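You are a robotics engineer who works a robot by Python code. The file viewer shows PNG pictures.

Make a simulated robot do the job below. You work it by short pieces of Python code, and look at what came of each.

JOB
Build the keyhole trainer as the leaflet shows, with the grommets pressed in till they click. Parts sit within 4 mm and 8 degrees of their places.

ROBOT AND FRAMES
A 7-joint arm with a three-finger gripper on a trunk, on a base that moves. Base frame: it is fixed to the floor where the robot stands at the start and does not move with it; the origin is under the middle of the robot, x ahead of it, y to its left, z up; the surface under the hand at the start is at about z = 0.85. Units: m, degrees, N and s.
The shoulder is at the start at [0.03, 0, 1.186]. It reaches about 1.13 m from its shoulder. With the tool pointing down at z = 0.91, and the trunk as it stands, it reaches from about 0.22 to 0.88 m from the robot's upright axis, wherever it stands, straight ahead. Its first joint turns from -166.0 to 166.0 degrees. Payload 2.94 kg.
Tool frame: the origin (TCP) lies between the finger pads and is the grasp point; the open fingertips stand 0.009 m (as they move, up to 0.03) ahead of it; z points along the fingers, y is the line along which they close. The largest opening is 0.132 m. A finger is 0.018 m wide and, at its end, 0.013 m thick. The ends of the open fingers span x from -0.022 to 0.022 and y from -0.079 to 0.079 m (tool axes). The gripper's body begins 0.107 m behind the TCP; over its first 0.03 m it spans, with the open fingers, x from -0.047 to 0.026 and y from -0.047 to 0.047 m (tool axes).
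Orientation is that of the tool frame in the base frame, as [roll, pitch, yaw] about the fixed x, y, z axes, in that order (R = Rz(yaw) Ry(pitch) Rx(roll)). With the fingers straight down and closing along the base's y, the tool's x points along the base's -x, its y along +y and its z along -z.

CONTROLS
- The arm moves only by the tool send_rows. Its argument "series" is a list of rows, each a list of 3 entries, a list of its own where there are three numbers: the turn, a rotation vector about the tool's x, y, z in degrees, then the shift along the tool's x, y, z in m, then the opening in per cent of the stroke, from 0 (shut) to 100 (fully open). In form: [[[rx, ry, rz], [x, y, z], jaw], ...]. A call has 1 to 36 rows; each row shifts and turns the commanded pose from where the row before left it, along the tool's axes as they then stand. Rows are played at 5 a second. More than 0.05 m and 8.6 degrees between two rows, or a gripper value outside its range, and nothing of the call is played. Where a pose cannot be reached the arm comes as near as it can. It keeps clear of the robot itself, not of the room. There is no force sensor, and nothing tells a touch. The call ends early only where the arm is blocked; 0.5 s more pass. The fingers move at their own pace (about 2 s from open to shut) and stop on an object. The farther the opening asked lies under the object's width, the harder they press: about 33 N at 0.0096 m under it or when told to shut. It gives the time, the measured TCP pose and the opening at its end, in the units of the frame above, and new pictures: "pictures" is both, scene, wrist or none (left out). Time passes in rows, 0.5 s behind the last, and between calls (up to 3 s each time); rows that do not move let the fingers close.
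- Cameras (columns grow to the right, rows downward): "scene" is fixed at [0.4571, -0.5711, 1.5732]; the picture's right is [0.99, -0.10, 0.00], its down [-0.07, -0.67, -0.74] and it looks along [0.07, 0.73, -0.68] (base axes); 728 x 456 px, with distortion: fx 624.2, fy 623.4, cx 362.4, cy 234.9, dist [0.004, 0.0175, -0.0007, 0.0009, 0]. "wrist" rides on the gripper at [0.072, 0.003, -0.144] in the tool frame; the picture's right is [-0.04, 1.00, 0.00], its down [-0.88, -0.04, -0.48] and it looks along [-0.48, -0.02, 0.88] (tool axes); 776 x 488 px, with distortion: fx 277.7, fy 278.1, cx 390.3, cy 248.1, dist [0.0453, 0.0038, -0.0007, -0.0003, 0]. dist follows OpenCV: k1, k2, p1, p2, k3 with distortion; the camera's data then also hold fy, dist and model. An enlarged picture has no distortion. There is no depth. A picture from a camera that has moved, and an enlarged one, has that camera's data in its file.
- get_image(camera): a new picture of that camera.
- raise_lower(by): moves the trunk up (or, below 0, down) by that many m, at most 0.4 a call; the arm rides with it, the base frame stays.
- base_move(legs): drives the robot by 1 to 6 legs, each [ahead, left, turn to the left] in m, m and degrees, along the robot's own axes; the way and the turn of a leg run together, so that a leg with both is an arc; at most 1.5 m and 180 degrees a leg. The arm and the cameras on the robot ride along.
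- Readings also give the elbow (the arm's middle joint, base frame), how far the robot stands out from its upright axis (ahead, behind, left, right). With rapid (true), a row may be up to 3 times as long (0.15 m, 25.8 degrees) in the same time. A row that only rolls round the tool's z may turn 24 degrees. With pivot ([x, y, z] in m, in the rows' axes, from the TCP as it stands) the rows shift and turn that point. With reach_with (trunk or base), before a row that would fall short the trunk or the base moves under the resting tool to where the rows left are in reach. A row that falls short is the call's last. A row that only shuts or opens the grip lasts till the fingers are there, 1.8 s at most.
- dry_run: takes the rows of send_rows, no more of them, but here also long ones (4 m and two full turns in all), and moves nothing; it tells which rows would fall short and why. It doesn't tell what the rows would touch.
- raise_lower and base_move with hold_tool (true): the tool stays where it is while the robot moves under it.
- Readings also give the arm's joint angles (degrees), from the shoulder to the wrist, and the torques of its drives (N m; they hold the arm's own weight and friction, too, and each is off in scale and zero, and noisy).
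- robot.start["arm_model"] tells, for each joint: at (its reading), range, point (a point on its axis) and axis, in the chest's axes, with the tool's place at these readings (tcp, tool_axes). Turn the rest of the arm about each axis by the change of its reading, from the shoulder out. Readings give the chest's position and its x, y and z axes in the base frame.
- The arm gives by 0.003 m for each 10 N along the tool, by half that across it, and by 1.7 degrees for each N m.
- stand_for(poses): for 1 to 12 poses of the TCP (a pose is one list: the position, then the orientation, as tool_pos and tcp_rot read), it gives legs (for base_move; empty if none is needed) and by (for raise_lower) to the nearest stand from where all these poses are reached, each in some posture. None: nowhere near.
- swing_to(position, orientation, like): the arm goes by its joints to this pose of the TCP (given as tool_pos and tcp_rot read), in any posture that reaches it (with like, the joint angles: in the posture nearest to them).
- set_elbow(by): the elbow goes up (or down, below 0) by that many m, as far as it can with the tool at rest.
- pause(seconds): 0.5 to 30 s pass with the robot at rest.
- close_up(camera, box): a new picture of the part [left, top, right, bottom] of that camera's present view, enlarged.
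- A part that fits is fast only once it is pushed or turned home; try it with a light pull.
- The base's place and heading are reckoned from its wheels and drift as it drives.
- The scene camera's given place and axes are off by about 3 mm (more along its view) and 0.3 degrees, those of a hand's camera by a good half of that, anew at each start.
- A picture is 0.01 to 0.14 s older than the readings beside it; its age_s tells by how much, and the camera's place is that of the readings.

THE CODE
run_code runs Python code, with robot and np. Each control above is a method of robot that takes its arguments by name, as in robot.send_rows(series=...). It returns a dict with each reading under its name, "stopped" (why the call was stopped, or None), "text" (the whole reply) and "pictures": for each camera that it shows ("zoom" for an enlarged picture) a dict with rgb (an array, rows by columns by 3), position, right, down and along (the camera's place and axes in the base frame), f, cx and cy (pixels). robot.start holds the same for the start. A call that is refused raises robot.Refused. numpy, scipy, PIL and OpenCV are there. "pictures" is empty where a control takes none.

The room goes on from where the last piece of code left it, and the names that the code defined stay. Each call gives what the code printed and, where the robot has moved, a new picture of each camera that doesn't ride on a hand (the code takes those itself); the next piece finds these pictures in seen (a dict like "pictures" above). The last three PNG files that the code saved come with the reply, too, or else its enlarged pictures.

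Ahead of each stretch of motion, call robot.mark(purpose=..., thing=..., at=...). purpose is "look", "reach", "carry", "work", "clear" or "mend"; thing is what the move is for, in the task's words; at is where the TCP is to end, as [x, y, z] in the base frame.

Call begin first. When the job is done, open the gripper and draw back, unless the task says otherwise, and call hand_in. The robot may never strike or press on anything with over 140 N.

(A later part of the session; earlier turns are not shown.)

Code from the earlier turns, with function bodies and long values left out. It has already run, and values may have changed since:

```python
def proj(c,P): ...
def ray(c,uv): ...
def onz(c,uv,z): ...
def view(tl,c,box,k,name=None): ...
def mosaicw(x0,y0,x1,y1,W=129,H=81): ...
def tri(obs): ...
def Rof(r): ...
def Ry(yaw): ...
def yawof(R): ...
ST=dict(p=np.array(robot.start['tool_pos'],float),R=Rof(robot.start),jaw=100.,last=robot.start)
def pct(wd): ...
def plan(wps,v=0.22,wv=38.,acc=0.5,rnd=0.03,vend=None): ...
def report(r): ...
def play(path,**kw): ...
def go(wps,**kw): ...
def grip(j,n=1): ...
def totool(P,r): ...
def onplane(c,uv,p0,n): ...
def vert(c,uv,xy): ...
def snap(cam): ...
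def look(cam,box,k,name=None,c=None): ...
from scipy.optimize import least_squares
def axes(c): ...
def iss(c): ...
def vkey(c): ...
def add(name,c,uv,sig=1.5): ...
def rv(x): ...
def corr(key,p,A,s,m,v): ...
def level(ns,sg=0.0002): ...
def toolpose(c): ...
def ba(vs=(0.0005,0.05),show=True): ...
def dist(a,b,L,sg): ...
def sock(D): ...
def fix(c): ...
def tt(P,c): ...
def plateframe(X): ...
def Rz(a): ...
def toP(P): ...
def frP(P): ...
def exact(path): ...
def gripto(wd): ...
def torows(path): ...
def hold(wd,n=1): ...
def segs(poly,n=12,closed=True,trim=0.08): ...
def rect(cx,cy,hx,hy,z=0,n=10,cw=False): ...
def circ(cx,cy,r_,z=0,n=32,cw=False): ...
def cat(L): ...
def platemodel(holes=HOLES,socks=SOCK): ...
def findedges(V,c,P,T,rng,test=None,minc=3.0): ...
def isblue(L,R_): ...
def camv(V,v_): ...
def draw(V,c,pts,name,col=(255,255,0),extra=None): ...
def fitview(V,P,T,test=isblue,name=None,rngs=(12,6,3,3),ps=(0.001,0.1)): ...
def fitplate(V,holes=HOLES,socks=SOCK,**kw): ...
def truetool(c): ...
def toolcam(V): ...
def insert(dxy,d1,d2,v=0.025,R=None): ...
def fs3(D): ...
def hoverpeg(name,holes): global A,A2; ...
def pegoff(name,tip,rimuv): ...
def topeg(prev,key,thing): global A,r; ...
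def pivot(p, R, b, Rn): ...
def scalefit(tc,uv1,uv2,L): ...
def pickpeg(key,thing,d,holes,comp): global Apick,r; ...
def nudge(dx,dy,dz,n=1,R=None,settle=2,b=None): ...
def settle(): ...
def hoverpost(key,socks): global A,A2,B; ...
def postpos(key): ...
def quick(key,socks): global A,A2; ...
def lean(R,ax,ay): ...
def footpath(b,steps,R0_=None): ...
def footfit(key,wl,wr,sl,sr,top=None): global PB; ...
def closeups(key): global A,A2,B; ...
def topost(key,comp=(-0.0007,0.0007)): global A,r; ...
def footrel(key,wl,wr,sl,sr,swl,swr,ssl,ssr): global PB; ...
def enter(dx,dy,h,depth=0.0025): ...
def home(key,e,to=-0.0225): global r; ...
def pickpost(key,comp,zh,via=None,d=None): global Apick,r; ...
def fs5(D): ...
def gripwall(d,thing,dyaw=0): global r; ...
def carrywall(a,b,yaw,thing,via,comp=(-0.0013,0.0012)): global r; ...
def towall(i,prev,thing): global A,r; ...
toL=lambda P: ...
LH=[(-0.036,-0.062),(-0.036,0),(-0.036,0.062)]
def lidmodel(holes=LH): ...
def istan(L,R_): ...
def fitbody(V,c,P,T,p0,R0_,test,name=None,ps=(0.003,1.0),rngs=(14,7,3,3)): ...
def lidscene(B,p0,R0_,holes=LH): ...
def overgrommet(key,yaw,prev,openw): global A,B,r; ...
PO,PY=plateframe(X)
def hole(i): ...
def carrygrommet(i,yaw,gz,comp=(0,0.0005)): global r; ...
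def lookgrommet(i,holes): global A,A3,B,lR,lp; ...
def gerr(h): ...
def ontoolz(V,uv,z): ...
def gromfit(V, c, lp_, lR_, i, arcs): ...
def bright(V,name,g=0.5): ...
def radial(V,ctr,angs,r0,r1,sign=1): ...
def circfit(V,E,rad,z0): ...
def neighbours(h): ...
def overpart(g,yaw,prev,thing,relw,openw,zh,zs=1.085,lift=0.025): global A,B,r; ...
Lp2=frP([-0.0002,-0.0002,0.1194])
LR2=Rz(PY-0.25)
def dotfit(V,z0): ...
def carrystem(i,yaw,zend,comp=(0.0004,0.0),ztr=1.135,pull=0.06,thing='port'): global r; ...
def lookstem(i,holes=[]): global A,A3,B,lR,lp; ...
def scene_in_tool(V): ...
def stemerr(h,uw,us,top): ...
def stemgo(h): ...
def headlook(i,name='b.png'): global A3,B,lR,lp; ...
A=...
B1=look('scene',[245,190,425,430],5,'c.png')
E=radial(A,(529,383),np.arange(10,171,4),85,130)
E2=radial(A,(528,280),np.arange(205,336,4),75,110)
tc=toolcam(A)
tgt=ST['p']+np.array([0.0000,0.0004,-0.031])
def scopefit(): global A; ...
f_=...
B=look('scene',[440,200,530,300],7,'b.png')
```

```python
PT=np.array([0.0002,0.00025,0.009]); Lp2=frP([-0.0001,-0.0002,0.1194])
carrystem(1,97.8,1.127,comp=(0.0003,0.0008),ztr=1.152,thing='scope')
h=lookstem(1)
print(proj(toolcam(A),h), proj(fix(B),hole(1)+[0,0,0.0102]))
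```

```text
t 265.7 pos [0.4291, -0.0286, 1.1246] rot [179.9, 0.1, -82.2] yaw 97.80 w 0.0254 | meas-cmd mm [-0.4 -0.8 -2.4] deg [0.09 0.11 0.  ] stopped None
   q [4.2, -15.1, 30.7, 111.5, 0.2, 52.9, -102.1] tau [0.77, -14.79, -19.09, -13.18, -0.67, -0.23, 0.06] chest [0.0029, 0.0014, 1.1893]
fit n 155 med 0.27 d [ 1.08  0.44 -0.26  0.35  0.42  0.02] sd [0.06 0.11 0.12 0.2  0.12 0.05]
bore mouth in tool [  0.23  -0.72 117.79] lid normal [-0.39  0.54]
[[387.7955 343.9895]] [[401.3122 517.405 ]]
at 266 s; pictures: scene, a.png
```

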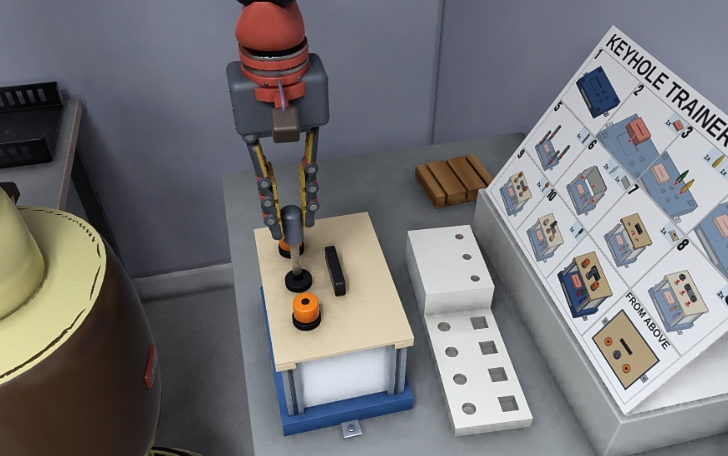

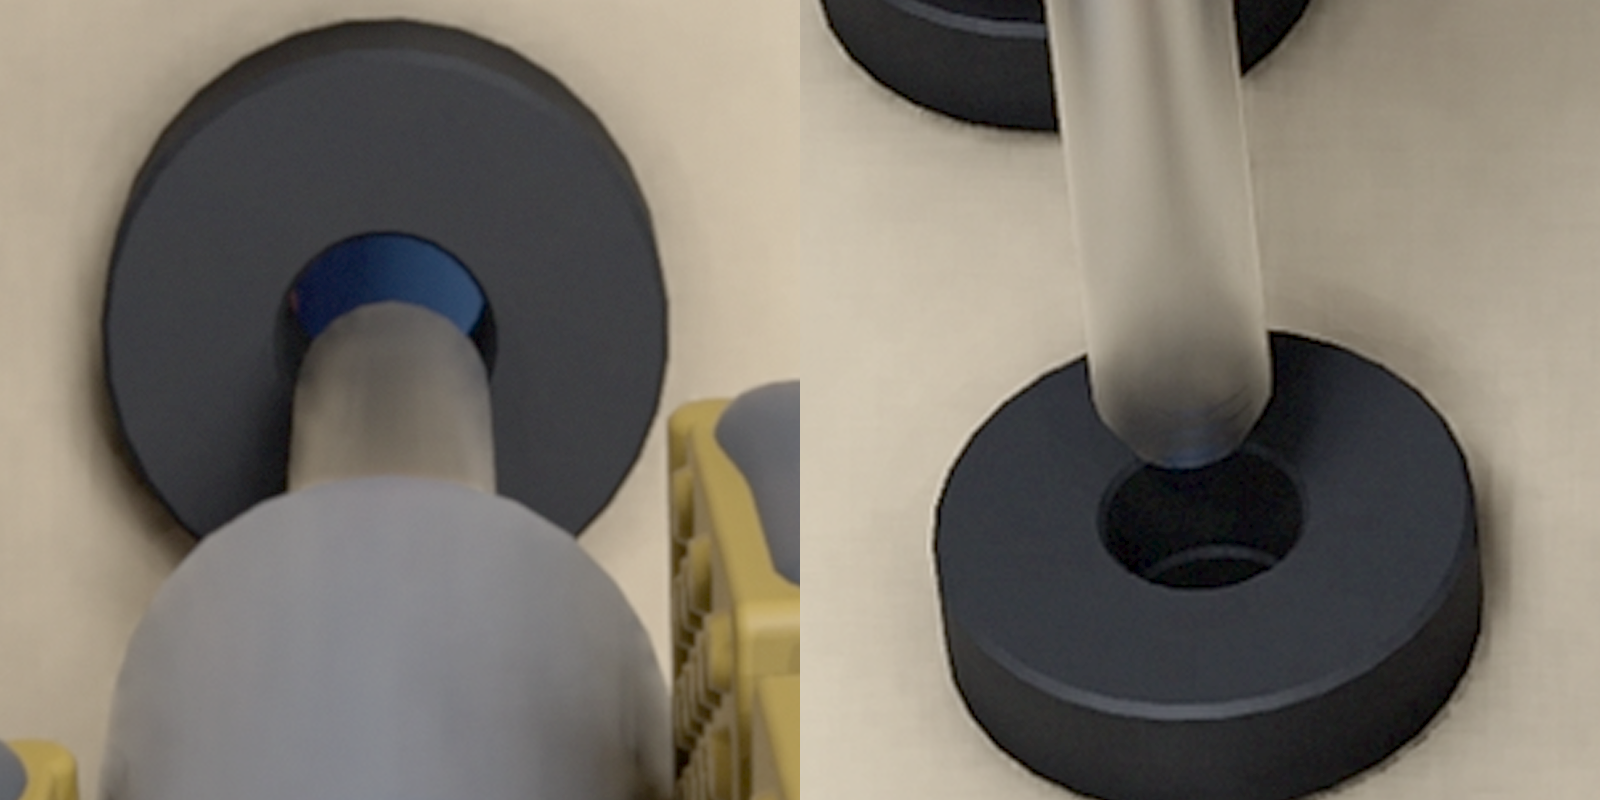

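```python
SH,e,ht=stemerr(h,(392.5,395),(382.5,396),PT)
print(onz(toolcam(A),(386,342),h[2])*1000)
if np.abs(e[:2]).max()<0.002 and 0.006<ht<0.016:
    r=nudge(e[0]+0.0001,e[1]*0.8,-(ht-0.0042),n=2,settle=0)
    h=lookstem(1); e,ht=stemgo(h)
```

```text
shoulder in tool [  0.32  -0.29 106.66] [0.0, 0.0] axis tilt deg [ 0.07 -0.32]
to go (plate) [0.32 0.17] shoulder height 11.14
[[  0.3526  -0.8198 117.7947]]
t 266.4 pos [0.4296, -0.0278, 1.1174] rot [179.9, 0.1, -82.2] yaw 97.80 w 0.0254 | meas-cmd mm [-0.3 -0.2 -2.7] deg [0.09 0.11 0.  ] stopped None
   q [4.2, -14.7, 31.2, 111.7, 0.2, 51.8, -102.1] tau [0.77, -15.21, -19.66, -12.62, -0.7, -0.26, -0.04] chest [0.0032, 0.0014, 1.1893]
fit n 152 med 0.26 d [-0.56 -0.1  -0.09  0.34  0.41 -0.06] sd [0.06 0.11 0.12 0.2  0.12 0.05]
bore mouth in tool [ -0.12   0.24 110.1 ] lid normal [-0.41  0.49]
to go (plate) [-0.56  0.47] shoulder height 3.44
at 266 s; pictures: scene, a.png
```

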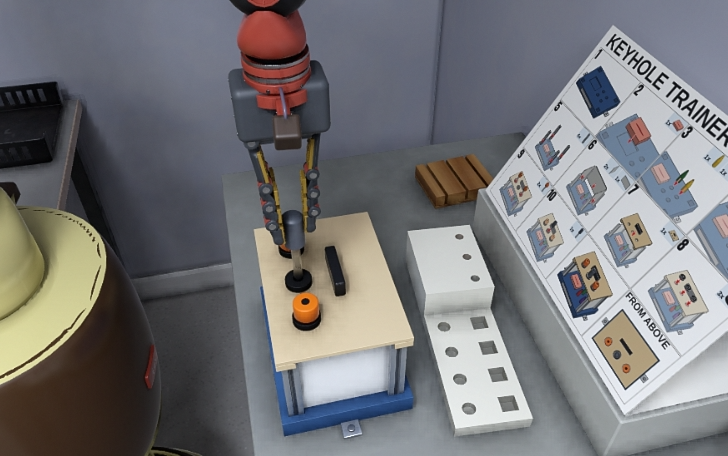

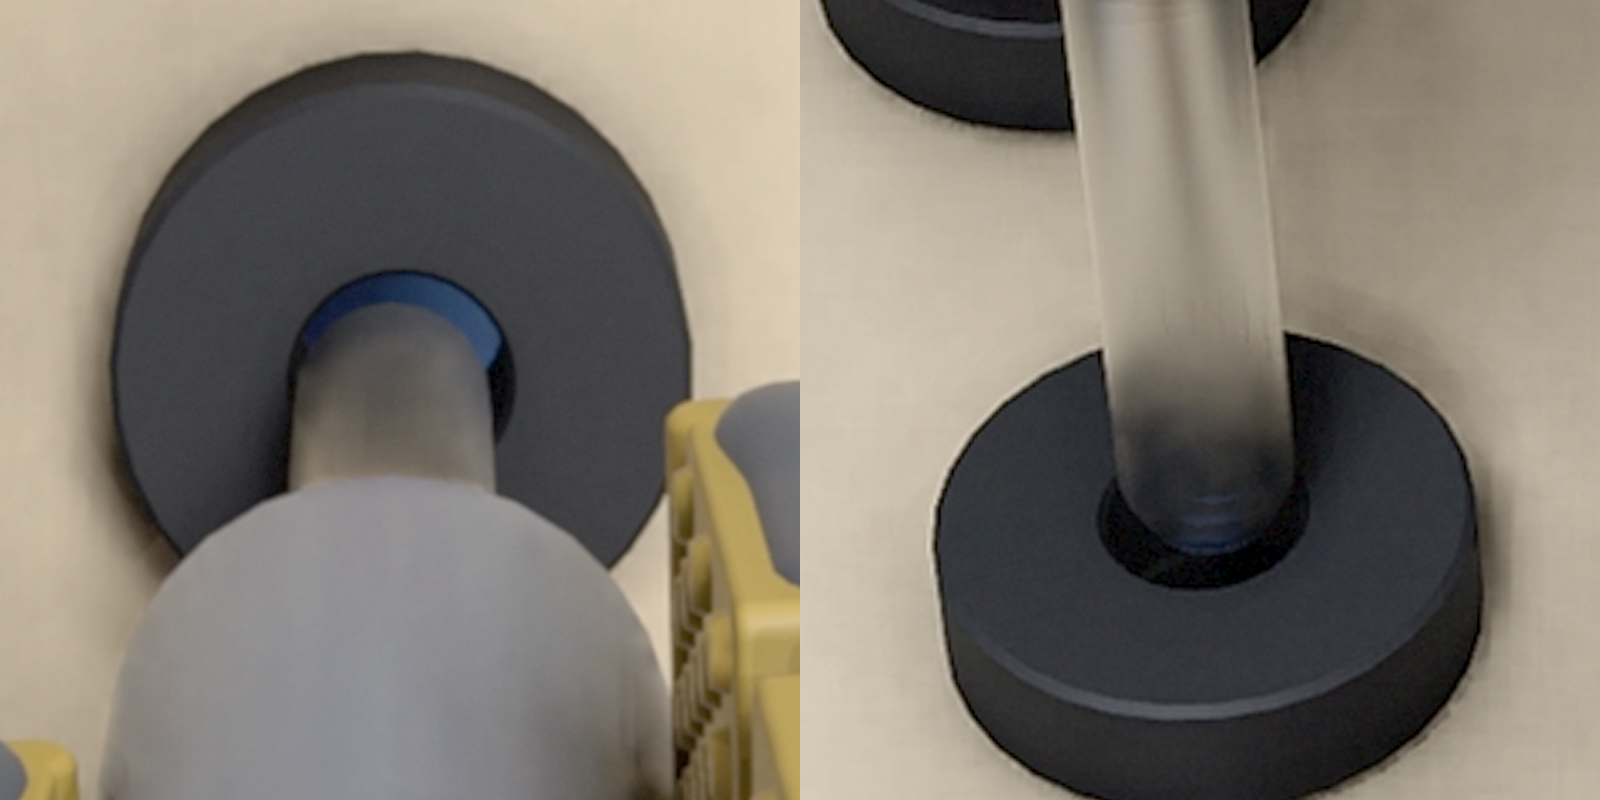

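```python
p=ST['p']+Rz(PY)@np.array([-0.0002,0.0003,0])
r=play([(p-[0,0,d],ST['R'],ST['jaw']) for d in (0.0012,0.004,0.0075,0.0105)])
h=lookstem(1); e,ht=stemgo(h)
if ht<-0.005 and r['tool_pos'][2]-ST['p'][2]<-0.001:
    D=h[2]-0.0489+0.0008
    p0=ST['p'].copy(); d=Rz(PY)@np.array([e[0]*0.7,e[1]*0.7,0]); d2=d+Rz(PY)@np.array([0.0002,-0.0001,0])
    r=go([(p0+d-[0,0,0.010],None,None,0.04),(p0+d2-[0,0,D-0.009],None,None,0.05),(p0+d2-[0,0,D],None,None,0.022)],rnd=0.003)
    h=headlook(1)
```

```text
t 267.6 pos [0.4299, -0.026, 1.1068] rot [179.9, 0.1, -82.2] yaw 97.80 w 0.0254 | meas-cmd mm [ 0.3  1.4 -2.8] deg [0.09 0.11 0.  ] stopped None
   q [4.1, -14.3, 31.9, 111.9, 0.2, 50.3, -102.0] tau [0.39, -15.44, -19.8, -12.08, -0.73, -0.32, -0.03] chest [0.0031, 0.0014, 1.1893]
fit n 146 med 0.23 d [-0.26 -0.18  0.2   0.31  0.41  0.  ] sd [0.06 0.11 0.11 0.18 0.11 0.05]
bore mouth in tool [ 0.56  0.2  99.17] lid normal [-0.41  0.47]
to go (plate) [-0.43 -0.29] shoulder height -7.49
t 269.3 pos [0.4288, -0.0276, 1.0565] rot [179.9, 0.1, -82.2] yaw 97.80 w 0.0254 | meas-cmd mm [-0.8  0.1 -2. ] deg [0.09 0.11 0.  ] stopped None
   q [4.1, -11.9, 35.5, 112.9, 0.2, 43.4, -102.1] tau [0.47, -13.18, -17.45, -10.73, -0.84, -0.25, 0.03] chest [0.003, 0.0014, 1.1894]
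fit n 126 med 0.3 d [-1.88 -0.11  0.11  0.25  0.3   0.04] sd [0.07 0.09 0.09 0.13 0.07 0.05]
mouth in tool [ 0.06 -0.53 49.55]
at 269 s; pictures: scene, a.png, b.png
```

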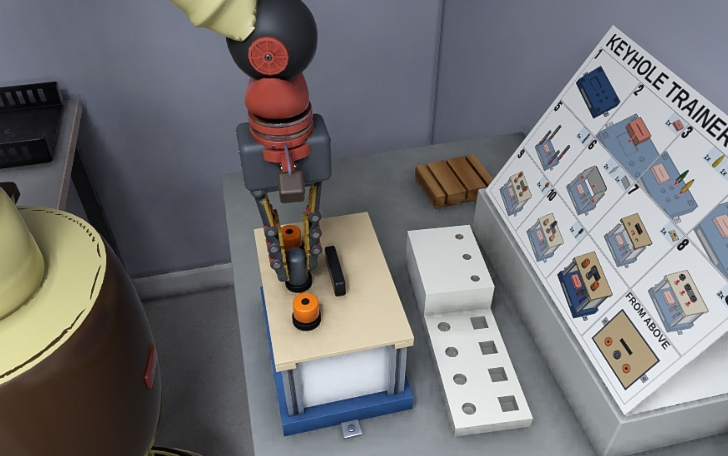

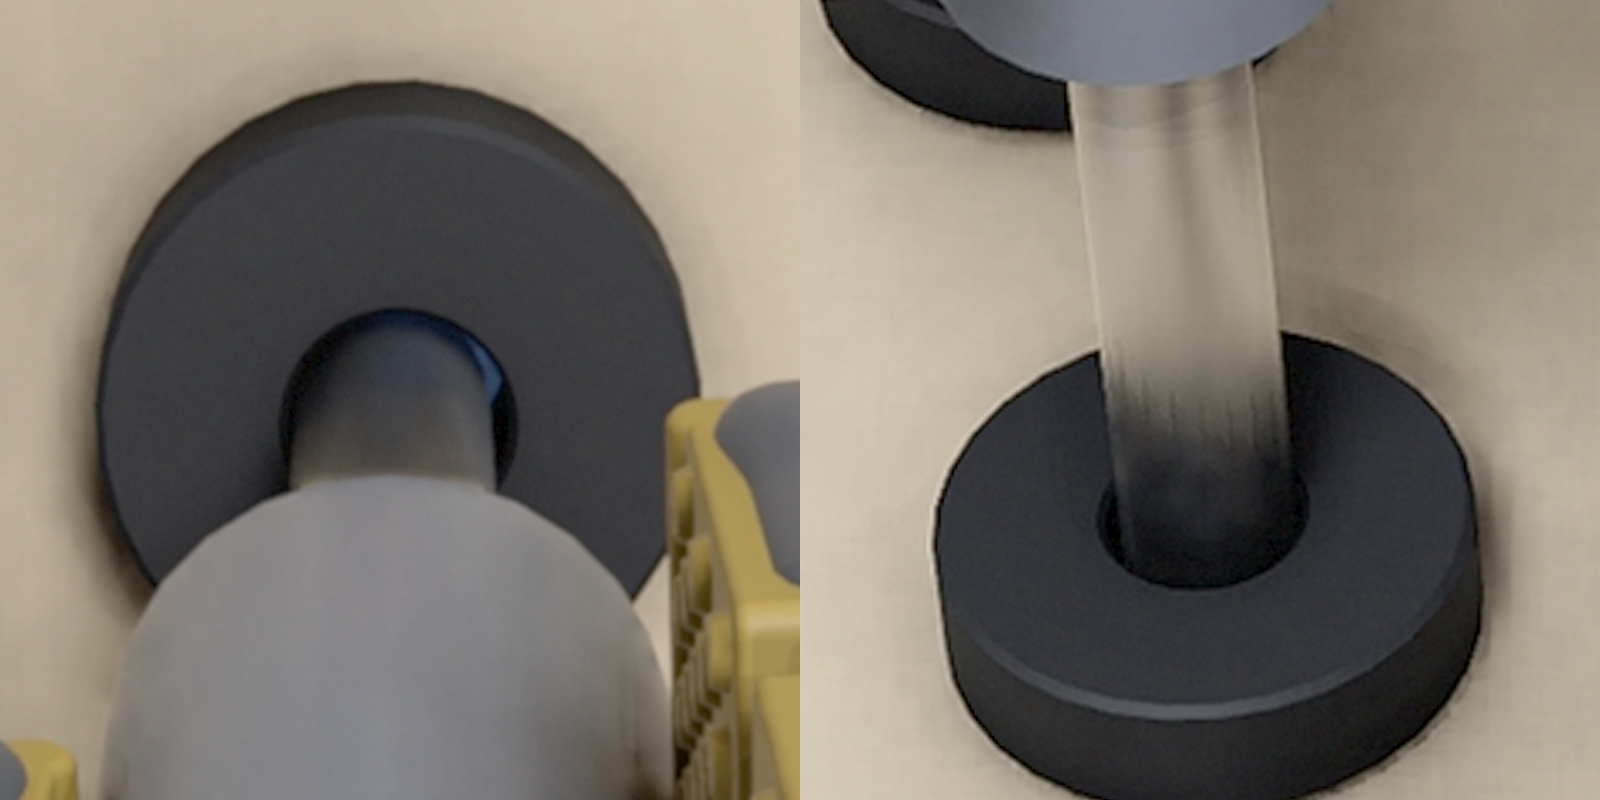

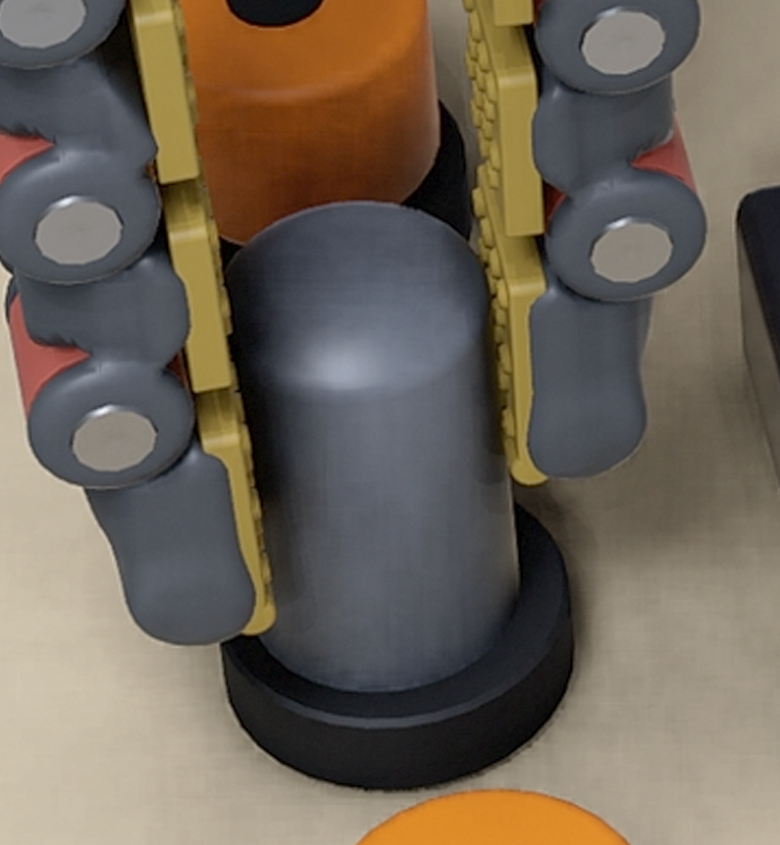

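```python
p0=ST['p'].copy(); tgt=np.array([0.36,-0.03,1.17])
robot.mark(purpose='clear',thing='scope',at=tgt.tolist())
gripto(0.038)
r=go([(p0+[0,0,0.025],None,None,0.1),(p0+[0,0,0.075],None,pct(0.07)),(tgt,None,None,0.16)],rnd=0.025)
B1=look('scene',[245,190,425,445],5,'a.png'); p_,R_=lidscene(B1,Lp2,LR2,[])
A=look('wrist',[130,30,480,400],3,'b.png')
```

```text
t 270.1 pos [0.4272, -0.0271, 1.0537] rot [179.8, 0.0, -82.2] yaw 97.80 w 0.038 | meas-cmd mm [-2.4  0.6 -4.8] deg [-0.03  0.2   0.  ] stopped None
   q [4.1, -11.8, 35.6, 112.9, 0.1, 43.3, -102.0] tau [1.01, -16.21, -19.94, -11.09, -0.69, -0.3, 0.06] chest [0.0031, 0.0014, 1.1893]
t 272.7 pos [0.3564, -0.032, 1.1655] rot [179.8, 0.0, -82.2] yaw 97.80 w 0.0699 | meas-cmd mm [-3.6 -2.  -4.5] deg [-0.03  0.2   0.  ] stopped None
   q [5.5, -25.5, 27.5, 119.3, 0.0, 58.8, -103.3] tau [0.97, -8.93, -16.34, -13.64, -0.71, -0.13, 0.03] chest [0.002, 0.0012, 1.1892]
fit n 150 med 0.02 d [-0.   -0.35  0.59 -0.06 -0.04  0.01] sd [0.2  1.46 0.82 0.48 0.31 0.12]
lid [ -0.1  -0.5 120. ] [-0.06 -0.04 -0.24]
at 273 s; pictures: scene, a.png, b.png
```

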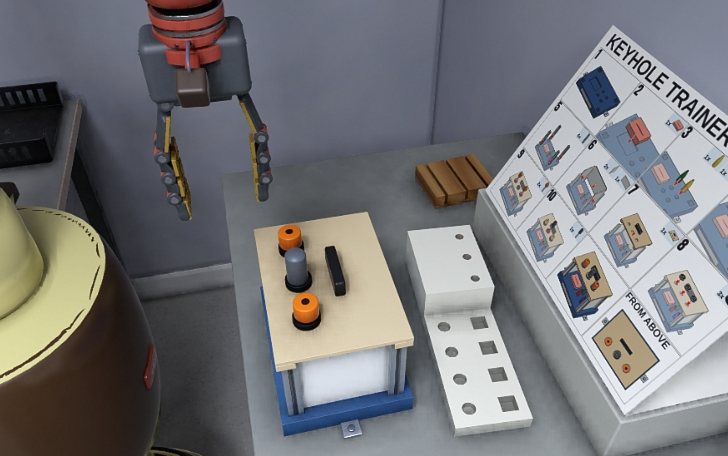

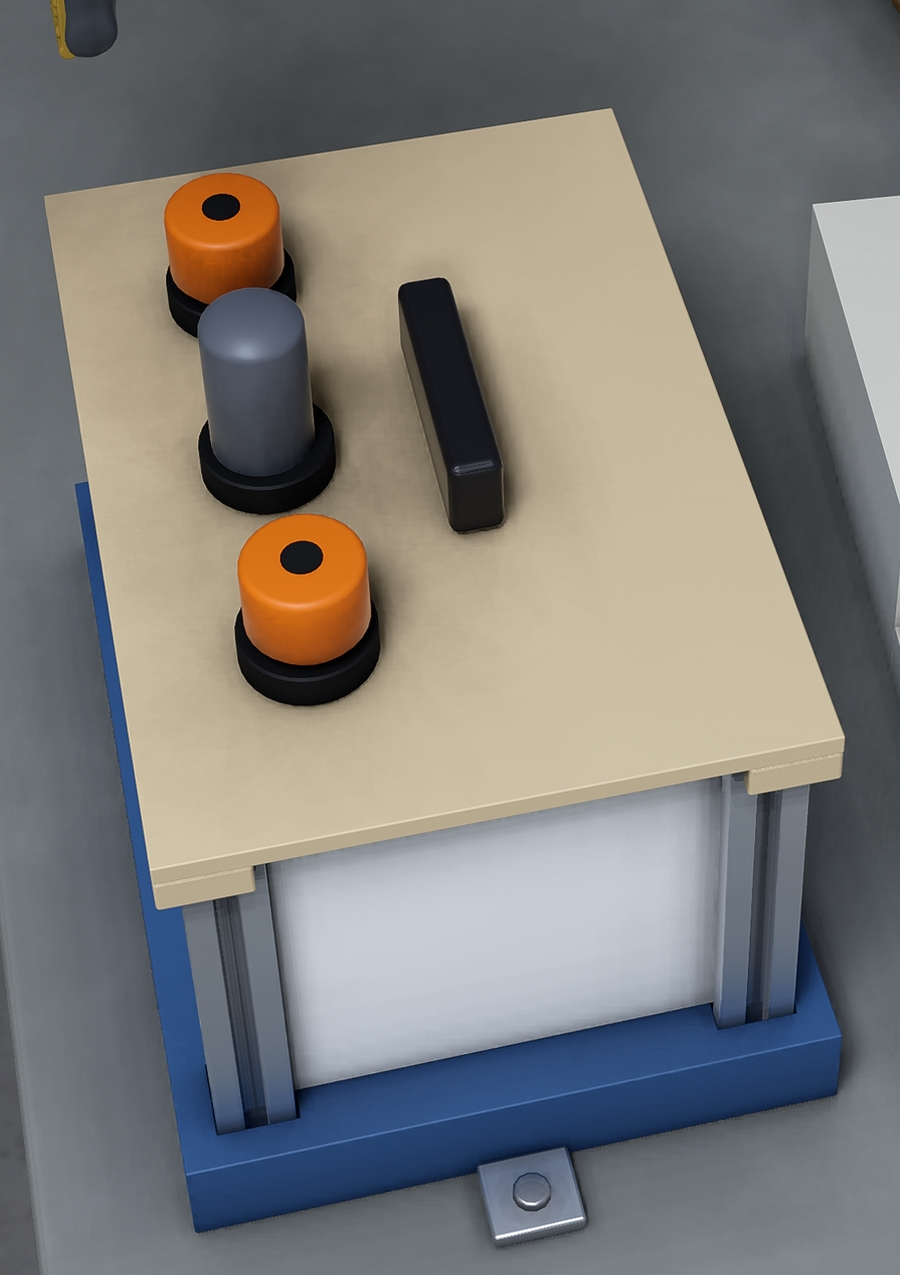

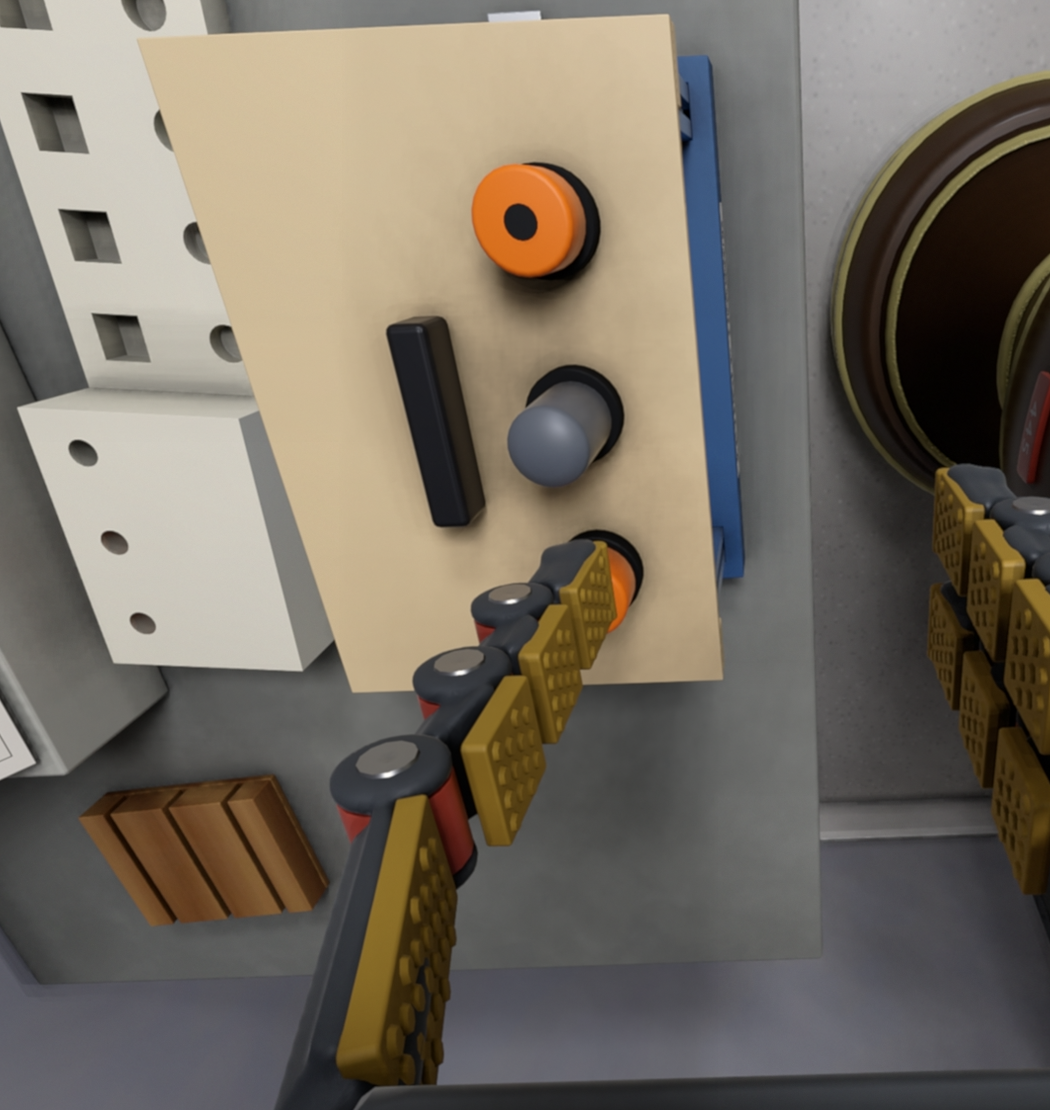

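```python
c=fix(B1)
for nm,i,uv in (('port left',2,(221,207)),('port right',0,(301,557.5))):
    hh=p_+R_@np.array([*LH[i],0]); P=vert(c,uv,hh[:2]); print(nm,'top over lid mm',round((P[2]-hh[2])*1000,1),'lateral',np.round((P-hh)[:2]*1000,1))
hh=p_+R_@np.array([*LH[1],0]); f=hh+Rz(0)@np.array([0,-0.013,0]); P=vert(c,(265,476),f[:2]); print('scope foot over lid mm',round((P[2]-hh[2])*1000,1))
print('lid in plate frame',np.round(toP(p_)*1000,1))
```

```text
port left top over lid mm 33.9 lateral [-0.2 -0. ]
port right top over lid mm 33.8 lateral [0.5 0. ]
scope foot over lid mm 10.5
lid in plate frame [ -0.1  -0.5 120. ]
at 273 s; pictures: none, as the robot has not moved
```

Request:
hand_in()

```text
Handed in.
```

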